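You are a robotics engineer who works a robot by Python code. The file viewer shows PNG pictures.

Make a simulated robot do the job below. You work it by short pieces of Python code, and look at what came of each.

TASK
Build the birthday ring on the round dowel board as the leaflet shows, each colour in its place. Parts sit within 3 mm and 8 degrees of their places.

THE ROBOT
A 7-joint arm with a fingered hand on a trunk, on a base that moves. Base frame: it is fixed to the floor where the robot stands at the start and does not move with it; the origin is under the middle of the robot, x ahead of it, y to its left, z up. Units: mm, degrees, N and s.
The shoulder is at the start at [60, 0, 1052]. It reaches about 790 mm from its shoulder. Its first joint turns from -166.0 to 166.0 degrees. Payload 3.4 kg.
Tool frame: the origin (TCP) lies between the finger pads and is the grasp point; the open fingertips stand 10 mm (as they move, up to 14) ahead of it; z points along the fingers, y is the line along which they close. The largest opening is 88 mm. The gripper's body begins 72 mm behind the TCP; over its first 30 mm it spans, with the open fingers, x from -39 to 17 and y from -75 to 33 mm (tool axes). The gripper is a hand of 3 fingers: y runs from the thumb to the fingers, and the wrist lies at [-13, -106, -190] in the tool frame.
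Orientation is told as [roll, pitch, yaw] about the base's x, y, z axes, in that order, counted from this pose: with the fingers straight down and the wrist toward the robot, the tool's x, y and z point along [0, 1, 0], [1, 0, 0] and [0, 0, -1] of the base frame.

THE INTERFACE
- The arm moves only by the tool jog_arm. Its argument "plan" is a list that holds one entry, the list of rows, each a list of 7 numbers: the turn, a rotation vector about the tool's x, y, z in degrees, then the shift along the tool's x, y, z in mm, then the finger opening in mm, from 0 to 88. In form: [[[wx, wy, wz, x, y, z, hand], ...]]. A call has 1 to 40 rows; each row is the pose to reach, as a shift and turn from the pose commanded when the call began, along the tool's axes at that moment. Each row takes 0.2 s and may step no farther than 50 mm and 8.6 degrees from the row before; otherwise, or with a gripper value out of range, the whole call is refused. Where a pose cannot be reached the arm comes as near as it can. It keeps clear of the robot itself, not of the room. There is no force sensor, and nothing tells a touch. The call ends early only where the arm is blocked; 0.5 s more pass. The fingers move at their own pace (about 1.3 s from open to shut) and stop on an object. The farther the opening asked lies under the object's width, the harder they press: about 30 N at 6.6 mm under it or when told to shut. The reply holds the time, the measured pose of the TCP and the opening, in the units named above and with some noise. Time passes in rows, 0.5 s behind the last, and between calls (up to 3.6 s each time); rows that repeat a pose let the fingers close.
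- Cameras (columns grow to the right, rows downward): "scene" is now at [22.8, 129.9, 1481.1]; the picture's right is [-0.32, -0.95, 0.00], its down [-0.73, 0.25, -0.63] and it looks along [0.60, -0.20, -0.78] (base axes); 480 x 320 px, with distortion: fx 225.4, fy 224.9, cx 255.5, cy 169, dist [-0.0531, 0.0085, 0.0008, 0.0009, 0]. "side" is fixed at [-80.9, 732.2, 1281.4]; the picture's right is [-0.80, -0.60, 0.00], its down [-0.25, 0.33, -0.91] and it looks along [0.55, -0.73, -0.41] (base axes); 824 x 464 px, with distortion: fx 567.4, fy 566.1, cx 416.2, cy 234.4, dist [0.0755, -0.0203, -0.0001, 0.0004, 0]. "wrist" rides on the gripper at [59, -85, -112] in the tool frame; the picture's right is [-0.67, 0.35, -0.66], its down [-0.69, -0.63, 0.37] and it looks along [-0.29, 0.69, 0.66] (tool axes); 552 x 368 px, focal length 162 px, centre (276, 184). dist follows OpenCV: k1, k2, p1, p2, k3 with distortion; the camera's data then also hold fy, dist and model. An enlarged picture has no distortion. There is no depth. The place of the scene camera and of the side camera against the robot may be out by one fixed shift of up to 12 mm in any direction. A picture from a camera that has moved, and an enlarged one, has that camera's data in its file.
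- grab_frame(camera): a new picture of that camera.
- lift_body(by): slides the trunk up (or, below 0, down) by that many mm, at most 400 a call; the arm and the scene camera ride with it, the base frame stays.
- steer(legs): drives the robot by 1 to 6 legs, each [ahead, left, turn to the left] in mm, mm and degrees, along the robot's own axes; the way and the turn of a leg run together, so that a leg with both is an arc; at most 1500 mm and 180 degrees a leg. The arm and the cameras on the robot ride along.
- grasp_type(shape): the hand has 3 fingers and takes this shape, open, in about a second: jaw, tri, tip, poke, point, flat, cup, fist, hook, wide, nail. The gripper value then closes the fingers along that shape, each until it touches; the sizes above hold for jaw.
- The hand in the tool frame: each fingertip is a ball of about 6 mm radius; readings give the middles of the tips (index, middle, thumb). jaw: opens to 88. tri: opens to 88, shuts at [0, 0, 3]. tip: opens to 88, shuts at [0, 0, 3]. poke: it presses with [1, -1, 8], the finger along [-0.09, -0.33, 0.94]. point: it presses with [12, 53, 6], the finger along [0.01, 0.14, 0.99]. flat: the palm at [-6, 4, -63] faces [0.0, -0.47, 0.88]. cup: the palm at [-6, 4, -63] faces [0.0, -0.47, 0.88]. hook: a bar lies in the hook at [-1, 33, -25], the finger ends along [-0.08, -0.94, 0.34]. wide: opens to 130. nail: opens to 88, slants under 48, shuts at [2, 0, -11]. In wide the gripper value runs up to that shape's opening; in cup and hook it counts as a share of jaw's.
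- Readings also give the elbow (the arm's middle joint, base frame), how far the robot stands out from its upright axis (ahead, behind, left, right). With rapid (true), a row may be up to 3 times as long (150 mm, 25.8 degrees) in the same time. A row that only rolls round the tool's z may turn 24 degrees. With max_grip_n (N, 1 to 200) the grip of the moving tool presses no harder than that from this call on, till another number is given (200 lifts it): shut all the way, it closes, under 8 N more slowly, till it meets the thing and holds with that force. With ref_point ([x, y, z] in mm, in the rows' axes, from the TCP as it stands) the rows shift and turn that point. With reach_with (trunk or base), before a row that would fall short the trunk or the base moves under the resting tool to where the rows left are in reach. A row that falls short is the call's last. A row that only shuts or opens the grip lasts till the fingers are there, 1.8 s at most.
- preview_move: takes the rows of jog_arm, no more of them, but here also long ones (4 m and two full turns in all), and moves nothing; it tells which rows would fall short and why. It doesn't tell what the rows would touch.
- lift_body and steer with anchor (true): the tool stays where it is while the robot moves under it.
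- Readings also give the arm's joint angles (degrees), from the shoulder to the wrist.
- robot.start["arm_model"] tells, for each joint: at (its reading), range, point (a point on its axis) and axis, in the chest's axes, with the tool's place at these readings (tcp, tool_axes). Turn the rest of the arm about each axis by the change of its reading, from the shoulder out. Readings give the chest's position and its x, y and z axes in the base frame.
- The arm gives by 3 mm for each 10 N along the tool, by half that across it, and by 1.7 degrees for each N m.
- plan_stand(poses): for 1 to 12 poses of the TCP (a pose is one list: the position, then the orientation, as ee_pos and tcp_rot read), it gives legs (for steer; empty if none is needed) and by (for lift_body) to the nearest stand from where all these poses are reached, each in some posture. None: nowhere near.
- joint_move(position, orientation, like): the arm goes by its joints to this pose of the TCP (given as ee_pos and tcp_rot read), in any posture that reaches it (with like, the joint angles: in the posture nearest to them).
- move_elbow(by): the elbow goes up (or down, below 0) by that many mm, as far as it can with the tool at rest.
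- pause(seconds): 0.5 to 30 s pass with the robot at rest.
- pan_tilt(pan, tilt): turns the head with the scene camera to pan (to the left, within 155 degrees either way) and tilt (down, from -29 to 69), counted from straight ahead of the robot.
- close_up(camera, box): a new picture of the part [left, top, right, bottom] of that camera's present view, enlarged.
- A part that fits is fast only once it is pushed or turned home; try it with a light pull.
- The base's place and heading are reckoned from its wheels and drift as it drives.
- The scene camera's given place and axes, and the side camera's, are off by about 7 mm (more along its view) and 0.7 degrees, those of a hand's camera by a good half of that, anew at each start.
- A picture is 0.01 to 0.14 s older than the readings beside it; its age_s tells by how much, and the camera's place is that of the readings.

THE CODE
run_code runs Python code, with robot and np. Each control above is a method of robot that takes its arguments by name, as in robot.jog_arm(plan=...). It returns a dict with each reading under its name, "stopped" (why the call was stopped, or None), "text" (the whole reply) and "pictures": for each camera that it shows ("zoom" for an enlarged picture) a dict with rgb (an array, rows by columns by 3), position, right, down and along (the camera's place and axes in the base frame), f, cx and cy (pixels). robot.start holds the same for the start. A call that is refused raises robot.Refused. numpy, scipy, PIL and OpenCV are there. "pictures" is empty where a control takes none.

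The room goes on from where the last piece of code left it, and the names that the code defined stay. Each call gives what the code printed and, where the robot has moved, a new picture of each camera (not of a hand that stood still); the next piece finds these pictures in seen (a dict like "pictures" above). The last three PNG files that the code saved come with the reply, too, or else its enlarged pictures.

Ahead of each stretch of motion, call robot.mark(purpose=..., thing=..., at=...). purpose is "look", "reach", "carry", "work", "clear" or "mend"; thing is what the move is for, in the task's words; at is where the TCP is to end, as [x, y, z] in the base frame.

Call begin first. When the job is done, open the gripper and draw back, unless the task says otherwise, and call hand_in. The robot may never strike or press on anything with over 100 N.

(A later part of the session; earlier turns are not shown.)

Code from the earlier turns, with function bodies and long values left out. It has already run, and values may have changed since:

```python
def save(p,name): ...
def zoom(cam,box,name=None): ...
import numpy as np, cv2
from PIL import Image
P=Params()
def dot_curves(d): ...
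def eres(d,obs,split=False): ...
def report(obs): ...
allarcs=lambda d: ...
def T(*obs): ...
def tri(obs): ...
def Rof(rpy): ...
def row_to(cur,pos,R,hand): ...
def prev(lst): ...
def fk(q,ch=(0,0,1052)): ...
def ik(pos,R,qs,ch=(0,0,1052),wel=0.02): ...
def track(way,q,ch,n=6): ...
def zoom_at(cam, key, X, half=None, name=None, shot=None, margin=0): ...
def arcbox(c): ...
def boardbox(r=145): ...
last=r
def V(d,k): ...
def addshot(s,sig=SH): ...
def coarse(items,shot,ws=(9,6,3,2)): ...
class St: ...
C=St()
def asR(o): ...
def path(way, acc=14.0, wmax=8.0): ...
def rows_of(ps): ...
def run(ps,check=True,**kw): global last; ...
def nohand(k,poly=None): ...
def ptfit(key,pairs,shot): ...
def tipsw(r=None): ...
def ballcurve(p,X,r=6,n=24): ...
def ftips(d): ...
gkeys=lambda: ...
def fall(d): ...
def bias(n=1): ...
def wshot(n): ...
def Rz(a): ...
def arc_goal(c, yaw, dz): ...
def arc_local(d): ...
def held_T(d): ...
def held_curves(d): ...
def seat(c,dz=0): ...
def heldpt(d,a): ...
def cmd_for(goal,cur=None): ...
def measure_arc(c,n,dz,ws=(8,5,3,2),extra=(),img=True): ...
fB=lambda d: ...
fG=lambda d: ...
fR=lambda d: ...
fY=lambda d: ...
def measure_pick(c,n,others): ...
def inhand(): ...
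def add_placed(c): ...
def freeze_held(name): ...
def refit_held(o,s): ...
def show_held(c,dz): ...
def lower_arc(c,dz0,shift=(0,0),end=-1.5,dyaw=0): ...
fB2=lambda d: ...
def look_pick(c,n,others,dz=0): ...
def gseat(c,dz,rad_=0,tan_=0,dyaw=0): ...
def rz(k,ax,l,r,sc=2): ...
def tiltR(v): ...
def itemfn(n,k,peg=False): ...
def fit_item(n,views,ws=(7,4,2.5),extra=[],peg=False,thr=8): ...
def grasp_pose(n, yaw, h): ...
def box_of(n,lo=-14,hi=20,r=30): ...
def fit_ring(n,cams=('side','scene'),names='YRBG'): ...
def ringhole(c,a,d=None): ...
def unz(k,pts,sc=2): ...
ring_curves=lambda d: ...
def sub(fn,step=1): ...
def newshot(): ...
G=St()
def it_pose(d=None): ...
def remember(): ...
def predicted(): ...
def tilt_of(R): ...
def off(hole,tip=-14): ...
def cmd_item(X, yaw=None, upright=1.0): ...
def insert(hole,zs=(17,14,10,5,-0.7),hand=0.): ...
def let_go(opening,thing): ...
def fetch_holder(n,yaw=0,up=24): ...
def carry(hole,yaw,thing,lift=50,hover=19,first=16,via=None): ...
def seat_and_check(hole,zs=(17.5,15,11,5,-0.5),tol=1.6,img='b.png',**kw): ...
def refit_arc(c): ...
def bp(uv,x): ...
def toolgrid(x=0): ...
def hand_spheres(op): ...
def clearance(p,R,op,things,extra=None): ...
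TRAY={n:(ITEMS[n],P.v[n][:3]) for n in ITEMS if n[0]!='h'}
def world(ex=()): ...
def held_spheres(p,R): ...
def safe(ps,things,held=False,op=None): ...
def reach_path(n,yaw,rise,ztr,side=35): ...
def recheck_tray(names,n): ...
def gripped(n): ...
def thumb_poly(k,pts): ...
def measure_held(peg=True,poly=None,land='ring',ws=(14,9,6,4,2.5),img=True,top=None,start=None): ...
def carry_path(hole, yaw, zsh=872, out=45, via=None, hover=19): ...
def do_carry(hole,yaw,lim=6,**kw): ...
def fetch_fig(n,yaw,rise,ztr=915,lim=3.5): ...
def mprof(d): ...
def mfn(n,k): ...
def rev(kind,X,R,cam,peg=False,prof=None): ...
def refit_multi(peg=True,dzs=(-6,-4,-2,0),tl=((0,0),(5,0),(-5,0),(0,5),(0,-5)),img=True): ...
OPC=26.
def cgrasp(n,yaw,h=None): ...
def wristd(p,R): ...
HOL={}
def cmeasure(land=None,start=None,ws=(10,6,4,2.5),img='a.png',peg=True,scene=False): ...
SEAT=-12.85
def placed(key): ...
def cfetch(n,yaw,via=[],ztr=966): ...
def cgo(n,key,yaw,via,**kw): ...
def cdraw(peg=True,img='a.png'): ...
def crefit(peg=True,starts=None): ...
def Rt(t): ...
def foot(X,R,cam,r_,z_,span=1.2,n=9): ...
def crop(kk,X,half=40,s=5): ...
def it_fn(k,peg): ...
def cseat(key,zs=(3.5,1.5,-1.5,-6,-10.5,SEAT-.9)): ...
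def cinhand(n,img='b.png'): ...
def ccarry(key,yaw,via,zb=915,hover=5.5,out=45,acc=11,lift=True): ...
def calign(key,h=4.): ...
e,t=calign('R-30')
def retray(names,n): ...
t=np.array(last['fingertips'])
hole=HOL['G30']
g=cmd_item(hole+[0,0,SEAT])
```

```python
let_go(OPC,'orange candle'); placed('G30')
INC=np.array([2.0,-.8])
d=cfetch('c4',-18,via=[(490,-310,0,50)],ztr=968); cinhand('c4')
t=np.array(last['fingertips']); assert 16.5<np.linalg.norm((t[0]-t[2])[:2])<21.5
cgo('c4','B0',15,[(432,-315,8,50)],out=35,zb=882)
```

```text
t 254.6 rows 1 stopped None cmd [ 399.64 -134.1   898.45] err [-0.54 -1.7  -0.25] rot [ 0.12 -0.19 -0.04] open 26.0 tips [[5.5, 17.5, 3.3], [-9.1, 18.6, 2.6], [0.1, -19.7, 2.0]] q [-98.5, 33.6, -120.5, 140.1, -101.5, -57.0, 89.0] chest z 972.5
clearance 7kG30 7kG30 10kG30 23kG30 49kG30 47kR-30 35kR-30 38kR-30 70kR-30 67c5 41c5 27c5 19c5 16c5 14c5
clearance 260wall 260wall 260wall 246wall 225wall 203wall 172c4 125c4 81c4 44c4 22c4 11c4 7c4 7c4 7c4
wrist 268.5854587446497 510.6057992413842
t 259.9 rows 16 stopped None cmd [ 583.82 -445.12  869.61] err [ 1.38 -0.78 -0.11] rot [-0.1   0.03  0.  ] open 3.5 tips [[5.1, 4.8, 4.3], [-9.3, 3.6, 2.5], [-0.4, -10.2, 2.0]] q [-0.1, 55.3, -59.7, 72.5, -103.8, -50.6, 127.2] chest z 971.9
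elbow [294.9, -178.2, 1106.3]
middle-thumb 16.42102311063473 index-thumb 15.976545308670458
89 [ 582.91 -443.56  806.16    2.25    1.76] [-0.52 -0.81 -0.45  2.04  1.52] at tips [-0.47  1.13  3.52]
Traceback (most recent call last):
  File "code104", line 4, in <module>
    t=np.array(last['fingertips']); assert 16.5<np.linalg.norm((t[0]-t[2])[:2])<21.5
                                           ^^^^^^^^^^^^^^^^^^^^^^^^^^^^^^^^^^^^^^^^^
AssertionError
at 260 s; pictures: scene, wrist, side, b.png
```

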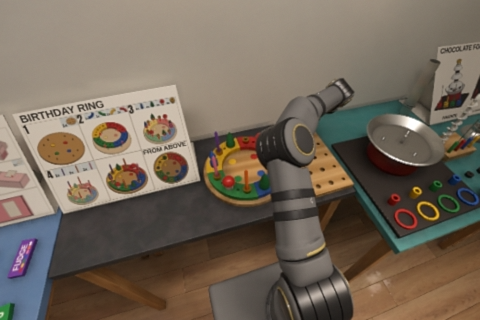

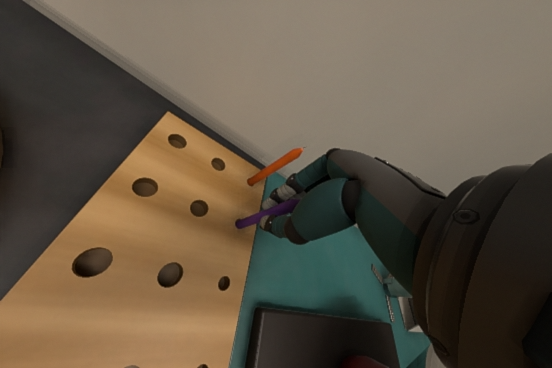

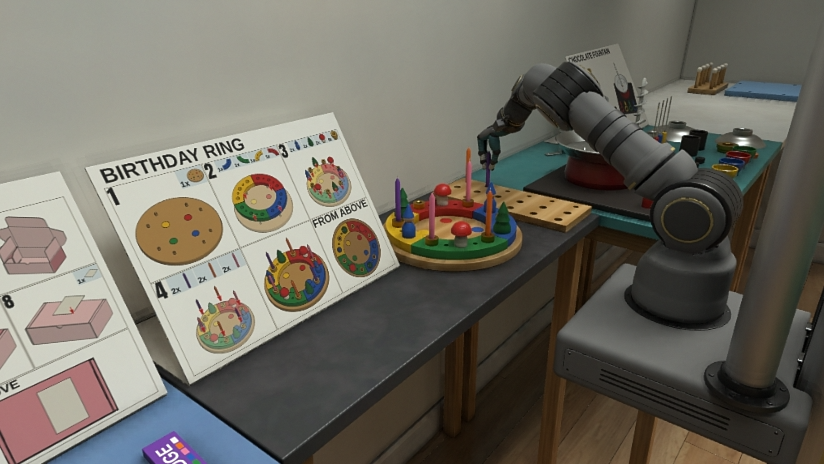

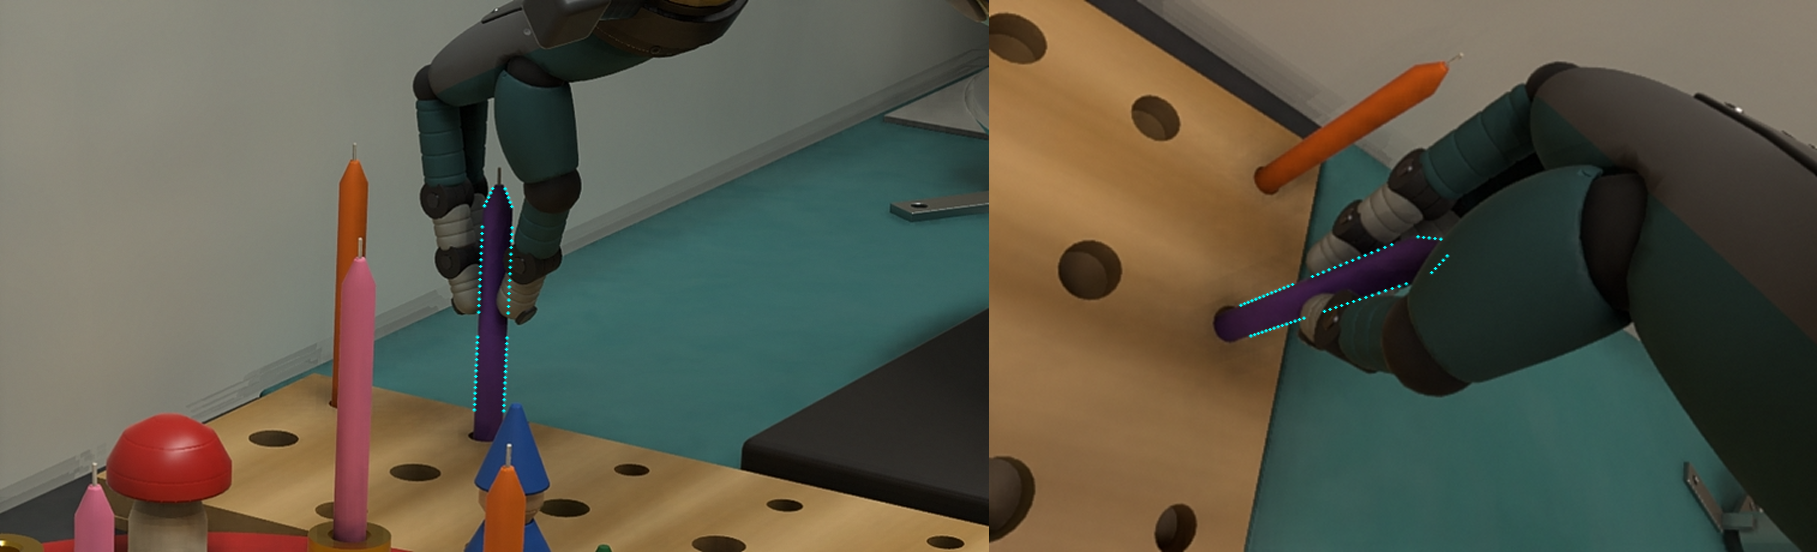

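```python
r=robot.grab_frame(camera='wrist'); print({k_:v for k_,v in r.items() if k_ not in('pictures','text')})
A=zoom_at('side','side_tmp',np.array([C.p+[0,0,z] for z in(-15,15)]),half=.08)['rgb']
B=zoom('wrist',[240,180,320,240])['rgb']
S=zoom_at('scene','scene_tmp',np.array([C.p+[0,0,z] for z in(-60,45)]),half=.12); save(S,'b.png')
Image.fromarray(np.hstack([A[:368],B[:368]])).save('a.png')
```

```text
{'stopped': None, 'taken': ''}
at 260 s; pictures: b.png, a.png
```

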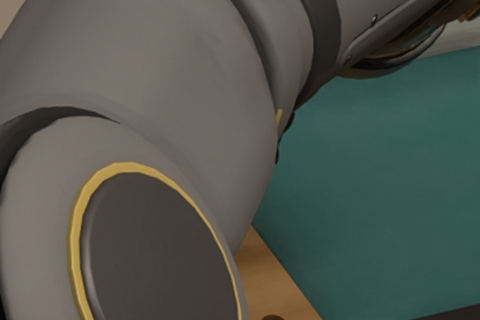

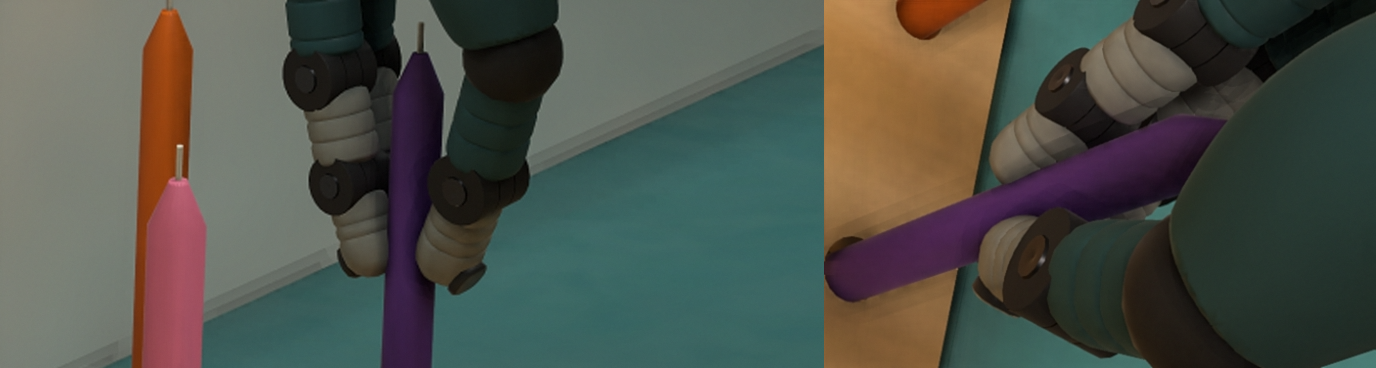

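```python
P.v['c4'][3:]=[1.2,.9]
cgo('c4','B0',15,[(432,-315,8,50)],out=35,zb=882)
```

```text
clearance 20c5 22c5 25c5 30c5 40c5 63c5 92kR-30 66B30 46B30 31B30 29B30 23B0
wrist 309.1384956230186 506.18856179898756
t 263.2 rows 14 stopped None cmd [ 424.05 -232.47  919.3 ] err [-0.85 -0.43  0.5 ] rot [-0.16  0.09 -0.  ] open 1.9 tips [[4.8, 3.8, 4.3], [-8.7, 4.2, 2.1], [1.3, -12.7, 2.4]] q [-80.7, 24.9, -115.8, 129.5, -111.9, -53.0, 92.7] chest z 972.1
elbow [117.9, -62.1, 1212.3]
wrist_z70 14 med|r| px 0.82 inl 0.50
side_z70 30 med|r| px 0.62 inl 0.73
wrist_w70 343 med|r| px 0.33 inl 0.85
wrist_z70 59 med|r| px 0.22 inl 0.93
item [ 422.7  -230.89  855.99] tilt [0.14 3.04] moved [-1.3   1.34  0.16  0.14  3.05] sd [0.3  0.15 0.12 0.23 0.27] shot [-0.25 -1.26  0.33 -0.04  0.01  0.06] in hand [ 2.83 -2.25 63.24]
shoulder - hole [-1.3   1.34  5.66] peg end - hole [-1.38  1.35  4.16]
at 263 s; pictures: scene, wrist, side, a.png
```

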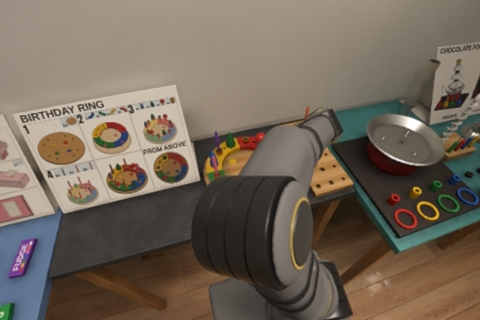

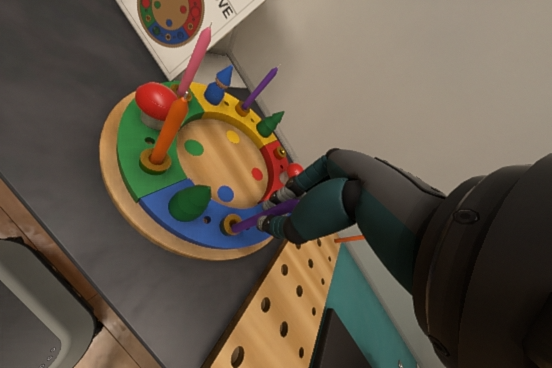

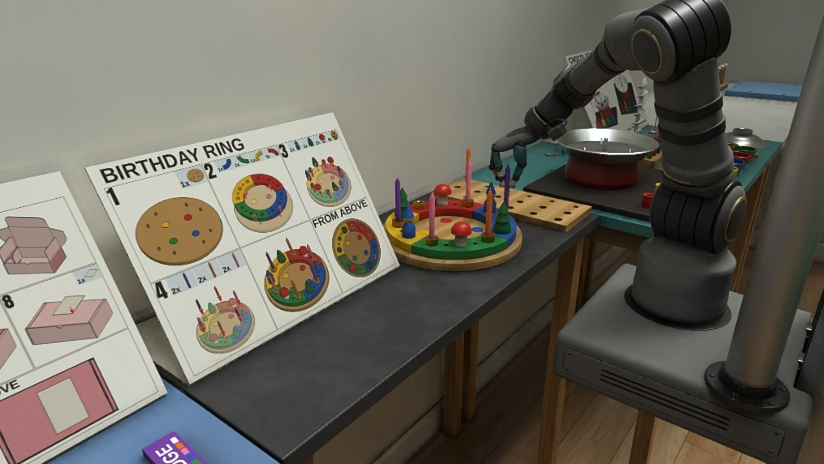

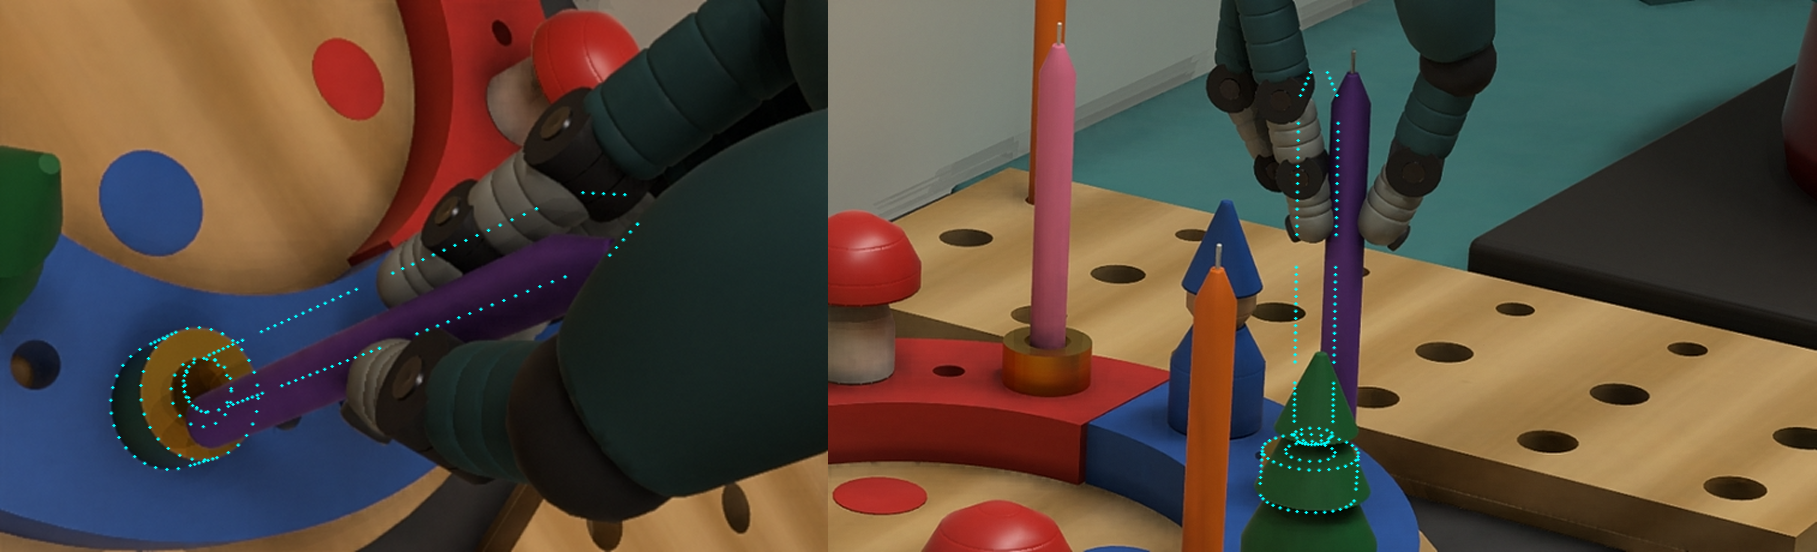

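```python
_it_fn=it_fn; G.hide=True
def it_fn(k,peg):
    f=_it_fn(k,peg)
    if not(G.hide and k.startswith('side')): return f
    cam=V(P.v,k)['position']; pr={'seg':[(5.,28,5.,50),(5.,50,5.,89),(5.,90.5,1.7,98.5)],'circ':[],'peg':(5.,1)}
    return lambda d:rev('candle',*it_pose(d),cam,False,prof=pr)
crefit(starts=[[dx,dy,0,tx,ty] for dx in(-8,-5) for dy in(-6,-3) for tx,ty in((0,0),(3,0),(-3,0),(0,3),(0,-3))]); off(HOL['B0'],-1.5)
```

```text
[(113, array([-4.95, -4.06,  0.19, -2.26, -0.01])), (112, array([-4.95, -4.06,  0.18, -2.26, -0.01])), (112, array([-4.95, -4.06,  0.19, -2.27, -0.01])), (111, array([-4.95, -4.06,  0.19, -2.26, -0.01])), (99, array([-5.21, -4.09, -3.46, -2.11,  0.3 ]))]
wrist_z70 64 med|r| px 0.30 inl 0.97
side_z70 64 med|r| px 0.24 inl 0.81
item [ 419.04 -236.3   855.99] tilt [-2.25  0.  ] sd [0.09 0.07 0.16 0.09 0.09] in hand [-1.45 -7.18 63.2 ] at tips [-0.07 -5.28  3.25]
shoulder - hole [-4.95 -4.07  5.66] peg end - hole [-4.95 -4.13  4.16]
at 263 s; pictures: a.png
```

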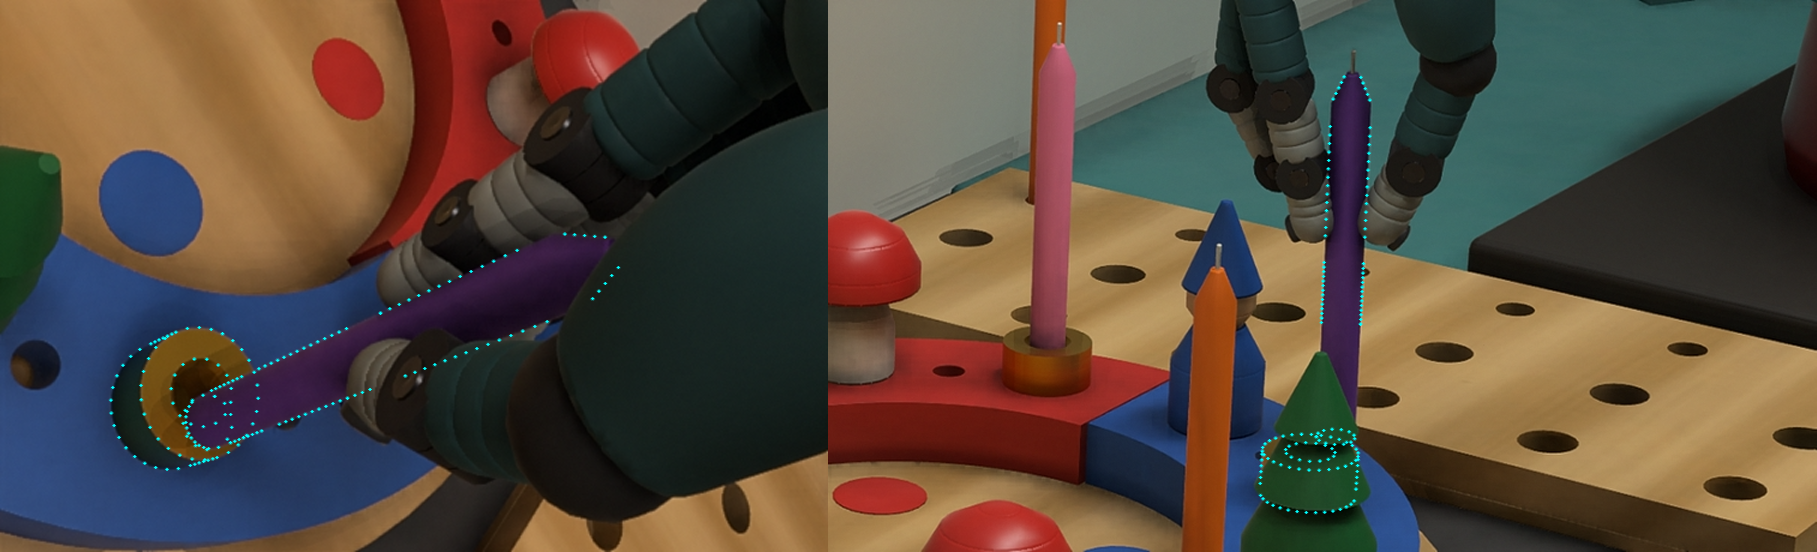

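```python
e,t=calign('B0'); assert e<2.0 and t<2.5
rr=eres(P.v,G.o[:2])*.7; assert np.sum(abs(rr)<.8)>95,np.sum(abs(rr)<.8)
print(cseat('B0',zs=(3,1,-2,-6.5,-10.5,SEAT-.9)))
```

```text
(np.float64(22.0658444226436), 'B30')
t 264.0 rows 2 stopped None cmd [ 429.   -230.9   917.74] err [-0.8  -1.1  -1.14] rot [-0.29  0.25  0.05] open 1.8 tips [[6.3, 3.7, 3.9], [-8.7, 4.2, 2.1], [1.3, -12.7, 2.4]] q [-78.3, 22.1, -112.9, 128.1, -112.6, -52.7, 93.9] chest z 972.1
wrist_z71 68 med|r| px 0.25 inl 0.88
side_z71 60 med|r| px 0.22 inl 0.90
wrist_w71 338 med|r| px 0.33 inl 0.86
wrist_z71 61 med|r| px 0.23 inl 0.95
item [ 424.63 -230.81  854.46] tilt [ 0.81 -0.2 ] moved [ 0.63  1.43  0.13  0.81 -0.2 ] sd [0.09 0.07 0.16 0.09 0.09] shot [-0.88 -0.46 -0.68 -0.08  0.    0.01] in hand [-0.23 -6.2  63.13]
shoulder - hole [0.63 1.43 4.13] peg end - hole [0.64 1.45 2.63]
t 266.4 rows 6 stopped None cmd [ 428.58 -231.43  899.85] err [ 1.12 -0.07  0.15] rot [ 0.14 -0.05 -0.06] open 1.3 tips [[6.3, 3.7, 3.9], [-8.7, 4.2, 2.1], [1.3, -12.7, 2.4]] q [-76.7, 18.9, -109.0, 129.6, -112.4, -47.8, 91.9] chest z 972.4
wrist_z72 41 med|r| px 0.31 inl 0.90
side_z72 59 med|r| px 0.18 inl 0.83
wrist_w72 306 med|r| px 0.32 inl 0.86
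wrist_z72 59 med|r| px 0.25 inl 0.95
item [ 424.04 -232.07  837.49] tilt [-0.36  1.42] moved [ 0.04  0.16  0.01 -0.36  1.42] sd [0.15 0.12 0.19 0.13 0.14] shot [ 0.43 -0.47 -0.6  -0.07  0.03  0.05] in hand [-0.08 -6.1  62.23]
shoulder - hole [  0.04   0.16 -12.84] peg end - hole [  0.     0.15 -14.34]
[0.04 0.16 0.01]
at 266 s; pictures: scene, wrist, side, a.png, b.png
```

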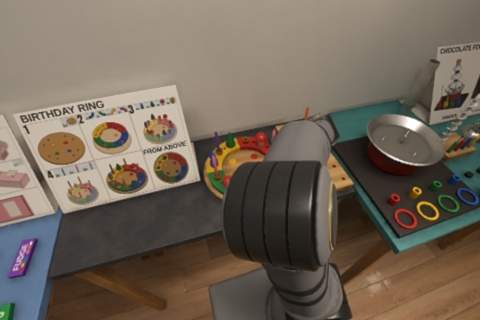

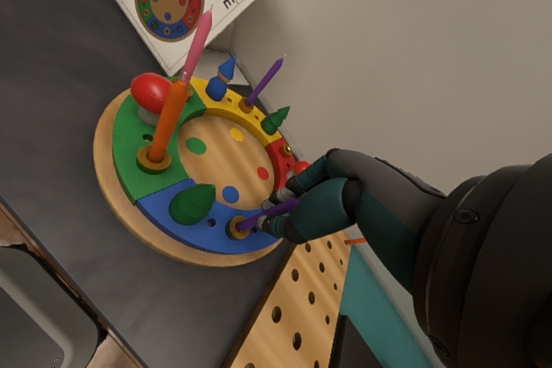

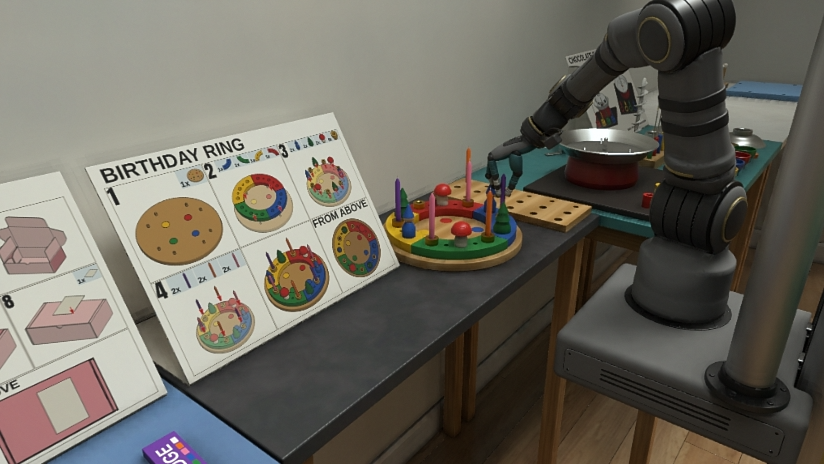

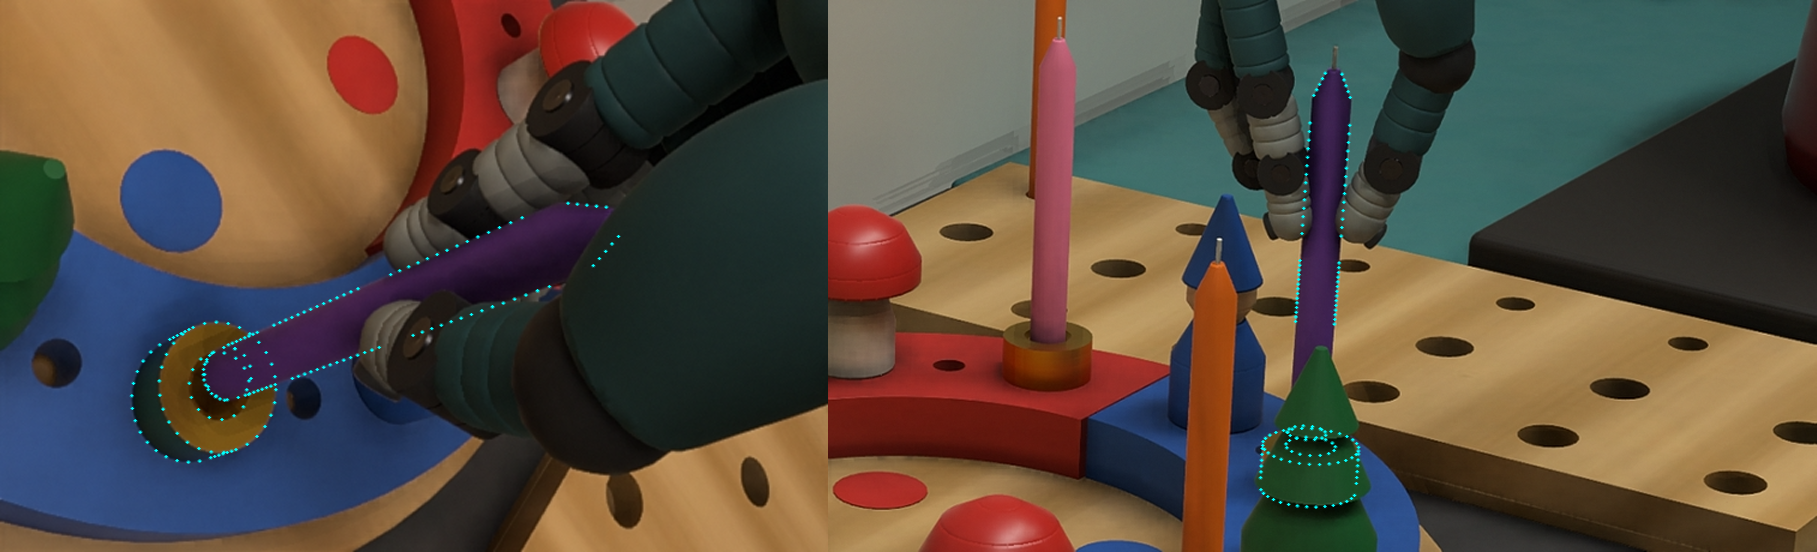

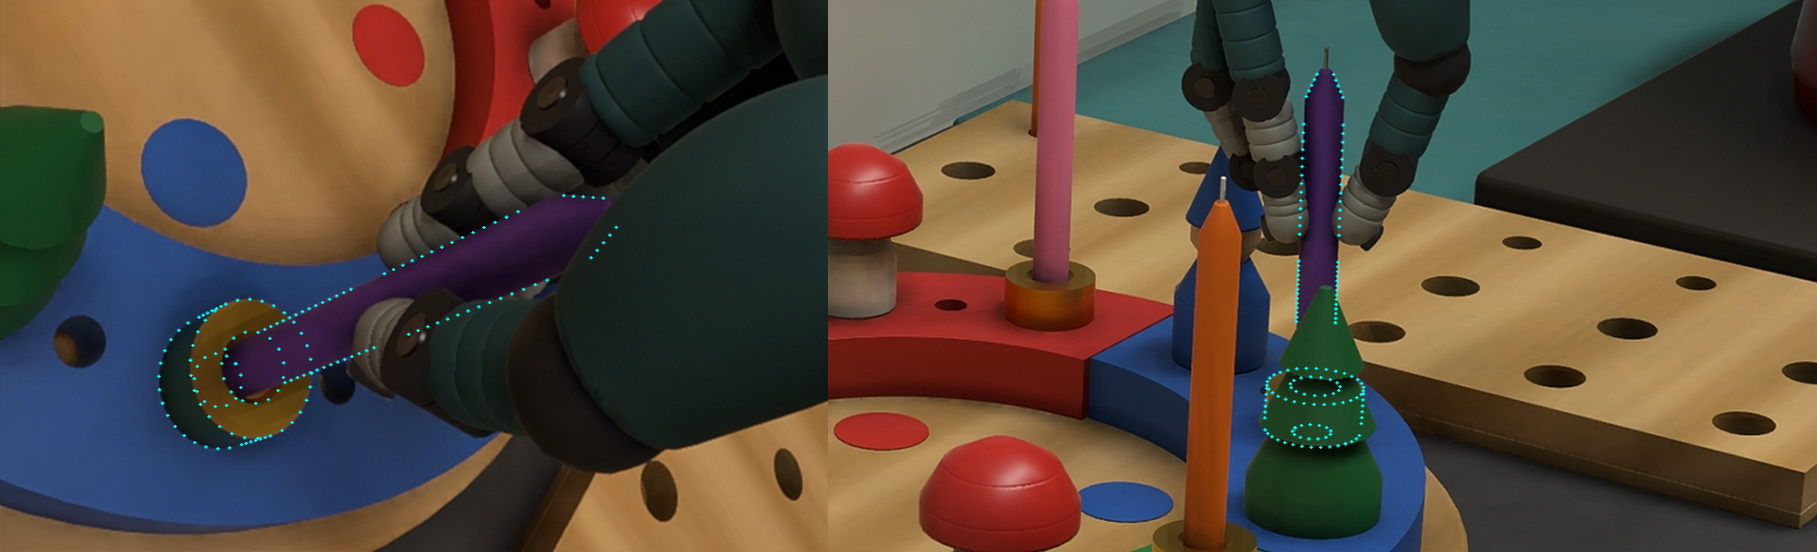

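```python
let_go(31,'purple candle'); placed('B0'); G.hide=False
m='c5'; old=P.v[m].copy(); P.prior[m]=(np.r_[old[:2],806.6,.25,.15],np.array([.6,.6,.2,.3,.3])); o=fit_item(m,['side_gc2','scene_ov','wrist_gc4'],ws=(4,2.5)); rr=eres(P.v,o)*.6
print(m,P.v[m],'shift',P.v[m]-old,len(rr),'inl %.2f'%np.mean(abs(rr)<.8)); assert np.abs(P.v[m]-old).max()<1.3; TRAY[m]=('candle',P.v[m][:3].copy())
INC=np.array([2.6,-.8])
d=cfetch('c5',-20,via=[(520,-335,0,50)],ztr=968); cinhand('c5')
```

```text
t 267.8 rows 1 stopped None cmd [ 428.58 -231.43  899.85] err [ 1.62 -0.27 -1.15] rot [0.11 0.04 0.04] open 30.8 tips [[5.0, 22.4, 4.3], [-9.1, 21.0, 4.2], [-0.6, -23.5, 1.8]] q [-76.7, 18.8, -108.9, 129.7, -112.3, -47.6, 91.7] chest z 972.4
c5 [ 640.73 -443.07  806.45    0.18    0.09] shift [-0.46  0.15  0.02  0.28  0.29] 160 inl 0.98
clearance 6kB0 6kB0 9kB0 19kB0 35kR-30 37kR-30 66kR-30 73wall 34wall 20wall 20wall 20wall 20wall 20wall
clearance 230wall 230wall 229wall 210wall 180wall 149wall 112wall 72c5 34wall 20wall 11c5 7c5 7c5 7c5
wrist 310.614441216617 556.2229272976696
t 273.5 rows 15 stopped None cmd [ 640.69 -445.98  869.45] err [ 0.51 -0.32 -1.35] rot [-0.13 -0.06  0.1 ] open 3.8 tips [[3.9, 7.4, 3.9], [-8.6, 3.7, 1.9], [-1.3, -8.9, 1.8]] q [6.2, 66.5, -62.1, 50.1, -104.8, -54.1, 143.7] chest z 970.4
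elbow [309.3, -205.9, 1060.9]
middle-thumb 14.56193668438371 index-thumb 17.109354166653983
72 [ 639.53 -444.57  805.86    2.67    3.83] [-1.2  -1.5  -0.59  2.49  3.74] at tips [-0.33  3.15  3.79]
at 274 s; pictures: scene, wrist, side, b.png
```

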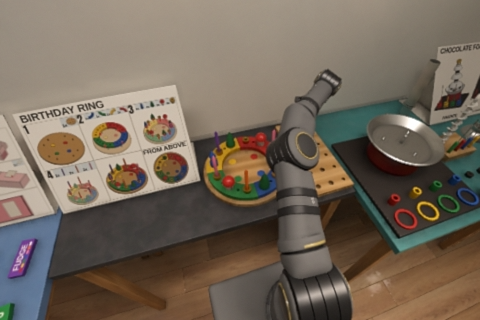

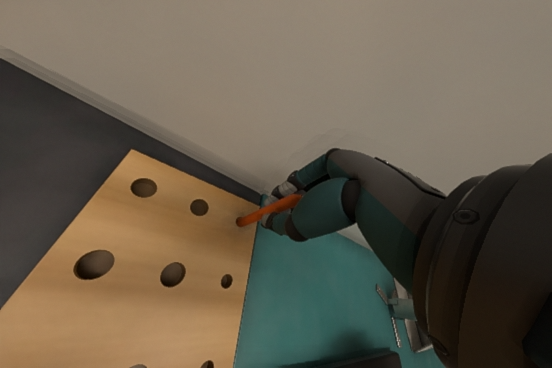

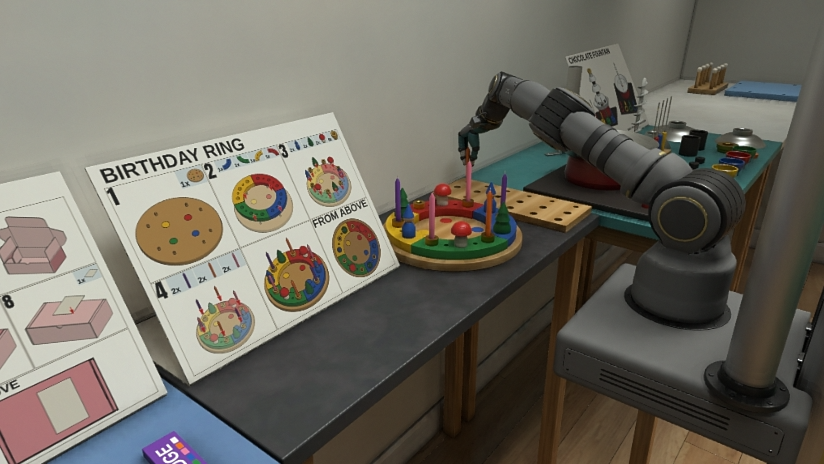

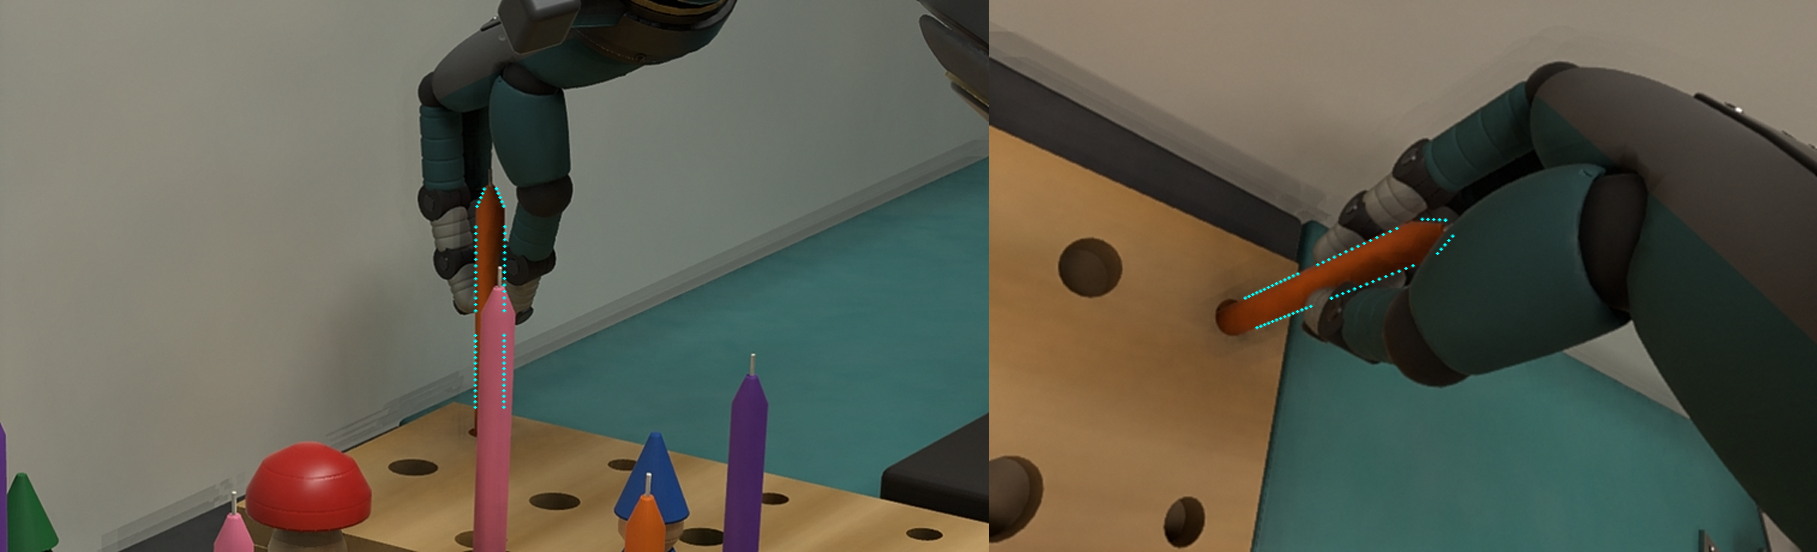

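```python
P.v['c5']=np.array([639.6,-444.2,806.5,0.,2.2])
cgo('c5','R30',10,[(632,-260,5,40)],out=40,zb=882)
crefit(starts=[P.v['it'].copy()]+[[dx,dy,0,0,0] for dx in(-5,0,4) for dy in(-4,0,4)]); off(HOL['R30'],-1.5)
```

```text
clearance 26wall 26wall 26wall 26wall 26wall 27wall 29wall 33wall 30R0 25R0 24R30
wrist 447.93681486462935 552.0691421586566
t 276.6 rows 13 stopped None cmd [ 599.5  -189.89  918.79] err [-0.6  -0.81 -0.19] rot [0.03 0.07 0.2 ] open 4.7 tips [[6.3, 6.3, 3.8], [-9.2, 3.2, 1.1], [0.4, -8.2, 1.9]] q [-36.7, 38.5, -65.0, 91.6, -108.2, -49.6, 118.4] chest z 970.4
elbow [229.5, -72.7, 1165.7]
wrist_z73 64 med|r| px 0.19 inl 0.98
side_z73 92 med|r| px 0.24 inl 0.90
wrist_w73 135 med|r| px 0.27 inl 0.92
wrist_z73 58 med|r| px 0.16 inl 0.90
item [ 595.44 -188.27  857.78] tilt [-1.07  2.64] moved [-4.32 -0.58  1.94 -1.07  2.64] sd [0.07 0.07 0.09 0.12 0.12] shot [-0.07 -0.55  1.13 -0.01  0.   -0.  ] in hand [ 1.5  -5.91 60.86]
shoulder - hole [-4.32 -0.58  7.44] peg end - hole [-4.39 -0.61  5.94]
[(145, array([-4.32, -0.58,  1.94, -1.08,  2.63])), (128, array([-4.27, -0.56,  1.98, -1.14,  2.25])), (87, array([-4.51, -0.29,  1.79,  5.88,  7.95])), (85, array([-7.48,  3.39,  2.06,  0.84,  4.2 ])), (62, array([ 1.31, -2.27, -1.1 , -2.21, -1.58]))]
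wrist_z73 65 med|r| px 0.20 inl 0.98
side_z73 92 med|r| px 0.24 inl 0.90
item [ 595.45 -188.27  857.78] tilt [-1.07  2.63] sd [0.07 0.07 0.09 0.12 0.12] in hand [ 1.5  -5.91 60.86] at tips [ 2.91 -0.84  1.09]
shoulder - hole [-4.32 -0.59  7.44] peg end - hole [-4.39 -0.61  5.94]
at 277 s; pictures: scene, wrist, side, a.png
```

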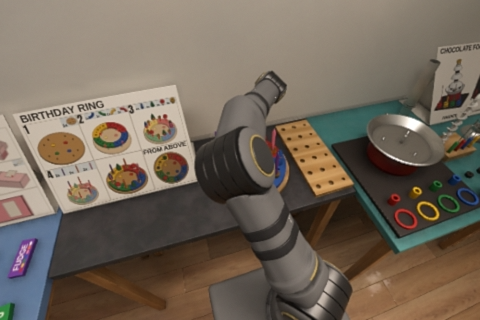

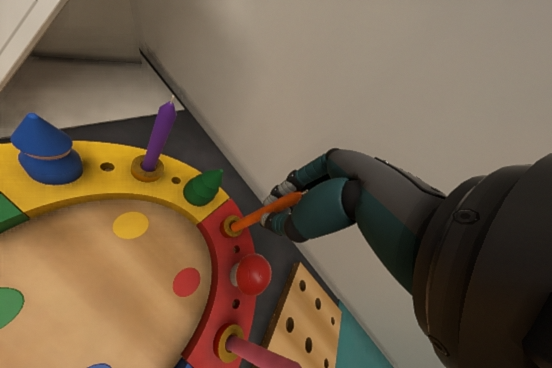

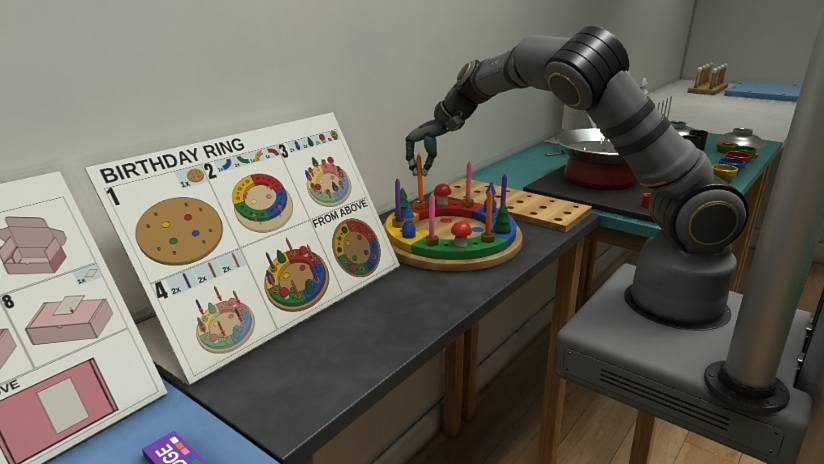

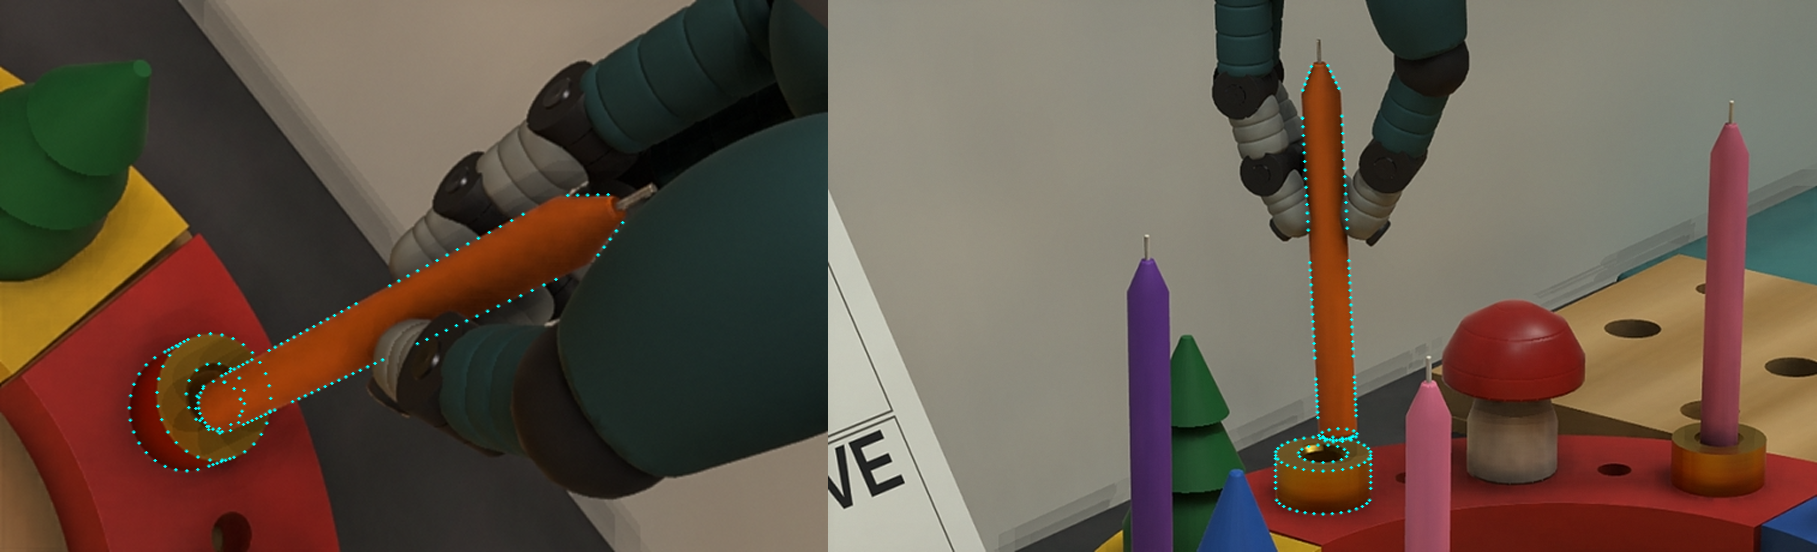

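```python
e,t=calign('R30'); assert e<2.2 and t<2.5
rr=eres(P.v,G.o[:2])*.7; assert np.sum(abs(rr)<.8)>110,np.sum(abs(rr)<.8)
print(cseat('R30',zs=(3,1,-2,-6.5,-10.5,SEAT-.9)))
```

```text
(np.float64(24.381043503015185), 'R0')
t 277.7 rows 2 stopped None cmd [ 601.01 -190.45  915.43] err [-0.81 -0.15 -0.13] rot [0.02 0.15 0.14] open 4.7 tips [[6.3, 6.3, 3.8], [-9.2, 3.2, 1.1], [0.4, -8.2, 1.9]] q [-36.1, 36.9, -63.4, 94.3, -104.4, -47.1, 113.9] chest z 970.4
wrist_z74 66 med|r| px 0.17 inl 0.95
side_z74 92 med|r| px 0.28 inl 0.84
wrist_w74 128 med|r| px 0.26 inl 0.94
wrist_z74 61 med|r| px 0.18 inl 0.93
item [ 599.59 -188.12  854.79] tilt [ 0.07 -0.12] moved [-0.18 -0.43  0.45  0.07 -0.12] sd [0.08 0.07 0.11 0.12 0.11] shot [-0.58 -0.37  0.24 -0.04 -0.02  0.03] in hand [ 1.11 -6.12 60.38]
shoulder - hole [-0.18 -0.43  4.45] peg end - hole [-0.17 -0.43  2.95]
t 279.3 rows 6 stopped None cmd [ 601.32 -189.94  897.23] err [-1.42  0.14  0.17] rot [ 0.11 -0.07  0.14] open 4.7 tips [[6.0, 7.3, 2.7], [-9.2, 3.2, 1.1], [0.4, -8.2, 1.9]] q [-35.1, 38.0, -61.4, 95.5, -101.7, -45.5, 111.1] chest z 970.5
wrist_z75 38 med|r| px 0.17 inl 0.92
side_z75 64 med|r| px 0.20 inl 0.91
wrist_w75 122 med|r| px 0.29 inl 0.95
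wrist_z75 57 med|r| px 0.16 inl 0.96
item [ 599.89 -187.38  837.3 ] tilt [-0.14  0.36] moved [ 0.13  0.31 -0.19 -0.14  0.36] sd [0.16 0.14 0.19 0.17 0.17] shot [-0.24  0.46 -0.59 -0.07 -0.02  0.05] in hand [ 1.41 -5.88 59.69]
shoulder - hole [  0.13   0.31 -13.04] peg end - hole [  0.12   0.3  -14.54]
[ 0.13  0.31 -0.19]
at 279 s; pictures: scene, wrist, side, a.png, b.png
```

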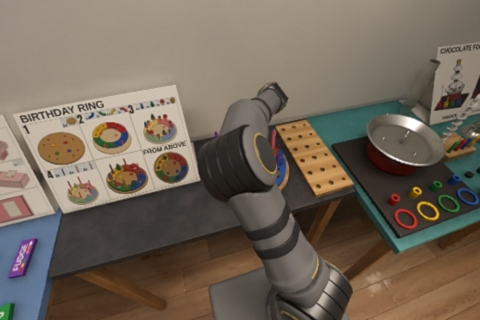

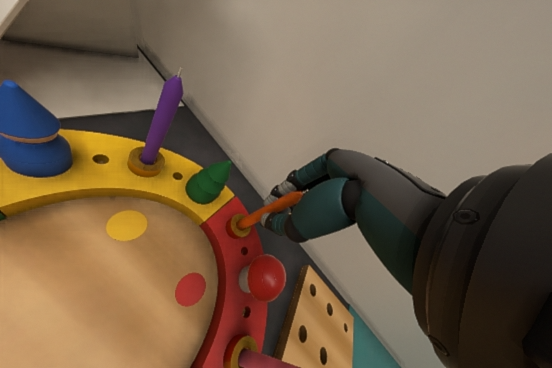

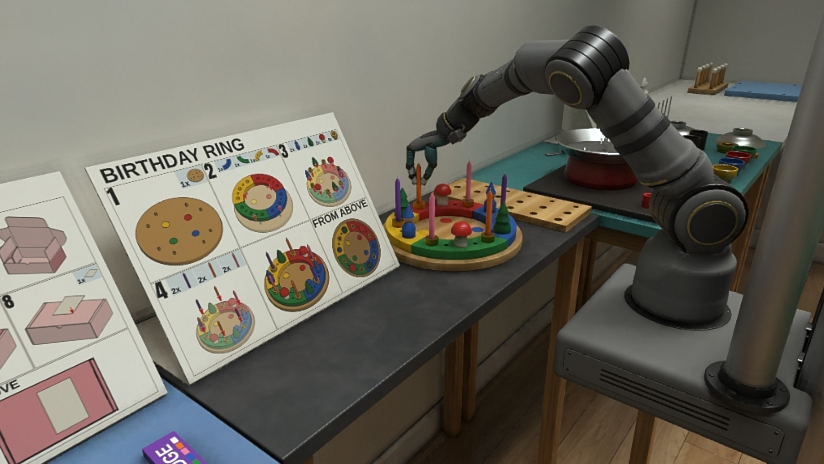

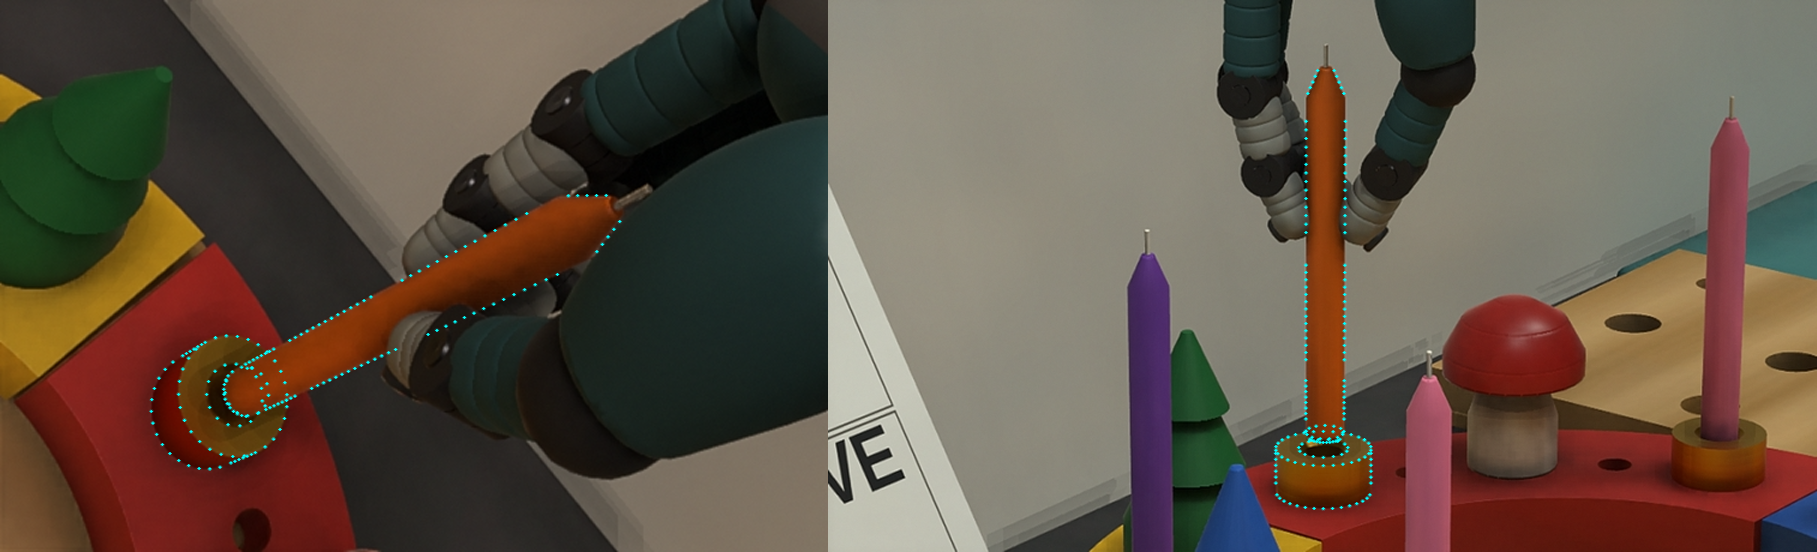

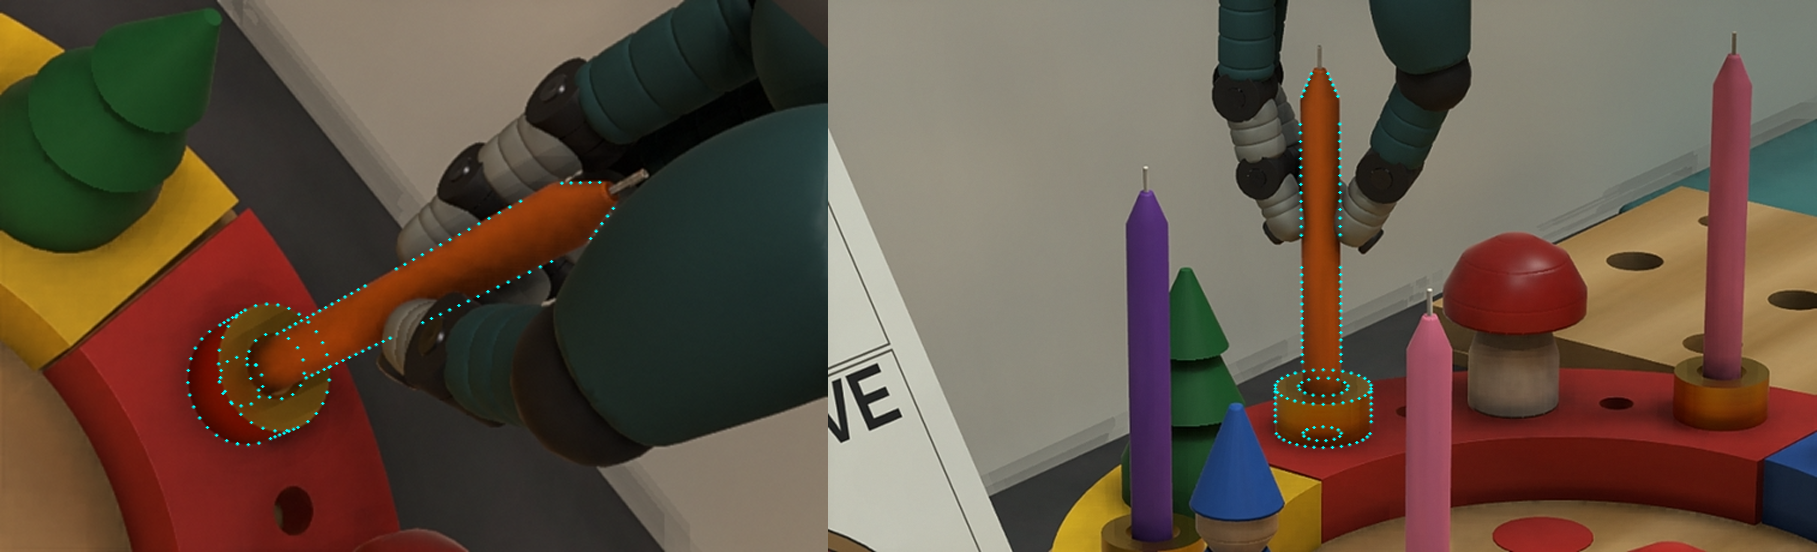

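```python
let_go(30,'orange candle'); placed('R30')
end=np.array([385.,-410,1000])
ps=path([(np.r_[C.p[:2],985],C.R,30,30,18),(end,-15,70,48)]); c=safe(ps,world()); assert c>4.5
robot.mark(purpose='clear',thing='birthday ring',at=[float(x) for x in end])
r=run(ps); print(r['elbow'])
bb=np.array([P.v['board'][:3]+[a,b,z] for a in(-135,135) for b in(-135,135) for z in(-10,120)])
zoom_at('side','side_end',bb,name='a.png'); zoom_at('scene','scene_end',bb,name='b.png')
```

```text
t 280.8 rows 1 stopped None cmd [ 601.32 -189.94  897.23] err [ 0.08 -1.06 -0.03] rot [0.09 0.03 0.14] open 28.6 tips [[4.6, 21.2, 4.3], [-9.6, 21.1, 2.8], [0.2, -20.8, 3.0]] q [-35.0, 38.2, -61.2, 95.4, -101.6, -45.4, 111.1] chest z 970.4
clearance 9kR30 9kR30 11kR30 26kR30 40kR30 38kR-30 49kR-30 60kR-30 94kR-30 132kR-30 161B30 175B30
t 284.2 rows 12 stopped None cmd [ 385. -410. 1000.] err [-0.6  0.7 -0.2] rot [-0.03 -0.1   0.1 ] open 71.7 tips [[5.2, 40.5, 3.7], [-10.0, 41.3, 3.4], [0.6, -41.8, 2.5]] q [-52.8, 16.3, -112.2, 109.4, -131.4, -55.6, 117.8] chest z 971.6
[130.6, -122.9, 1225.9]
at 284 s; pictures: scene, wrist, side, a.png, b.png
```

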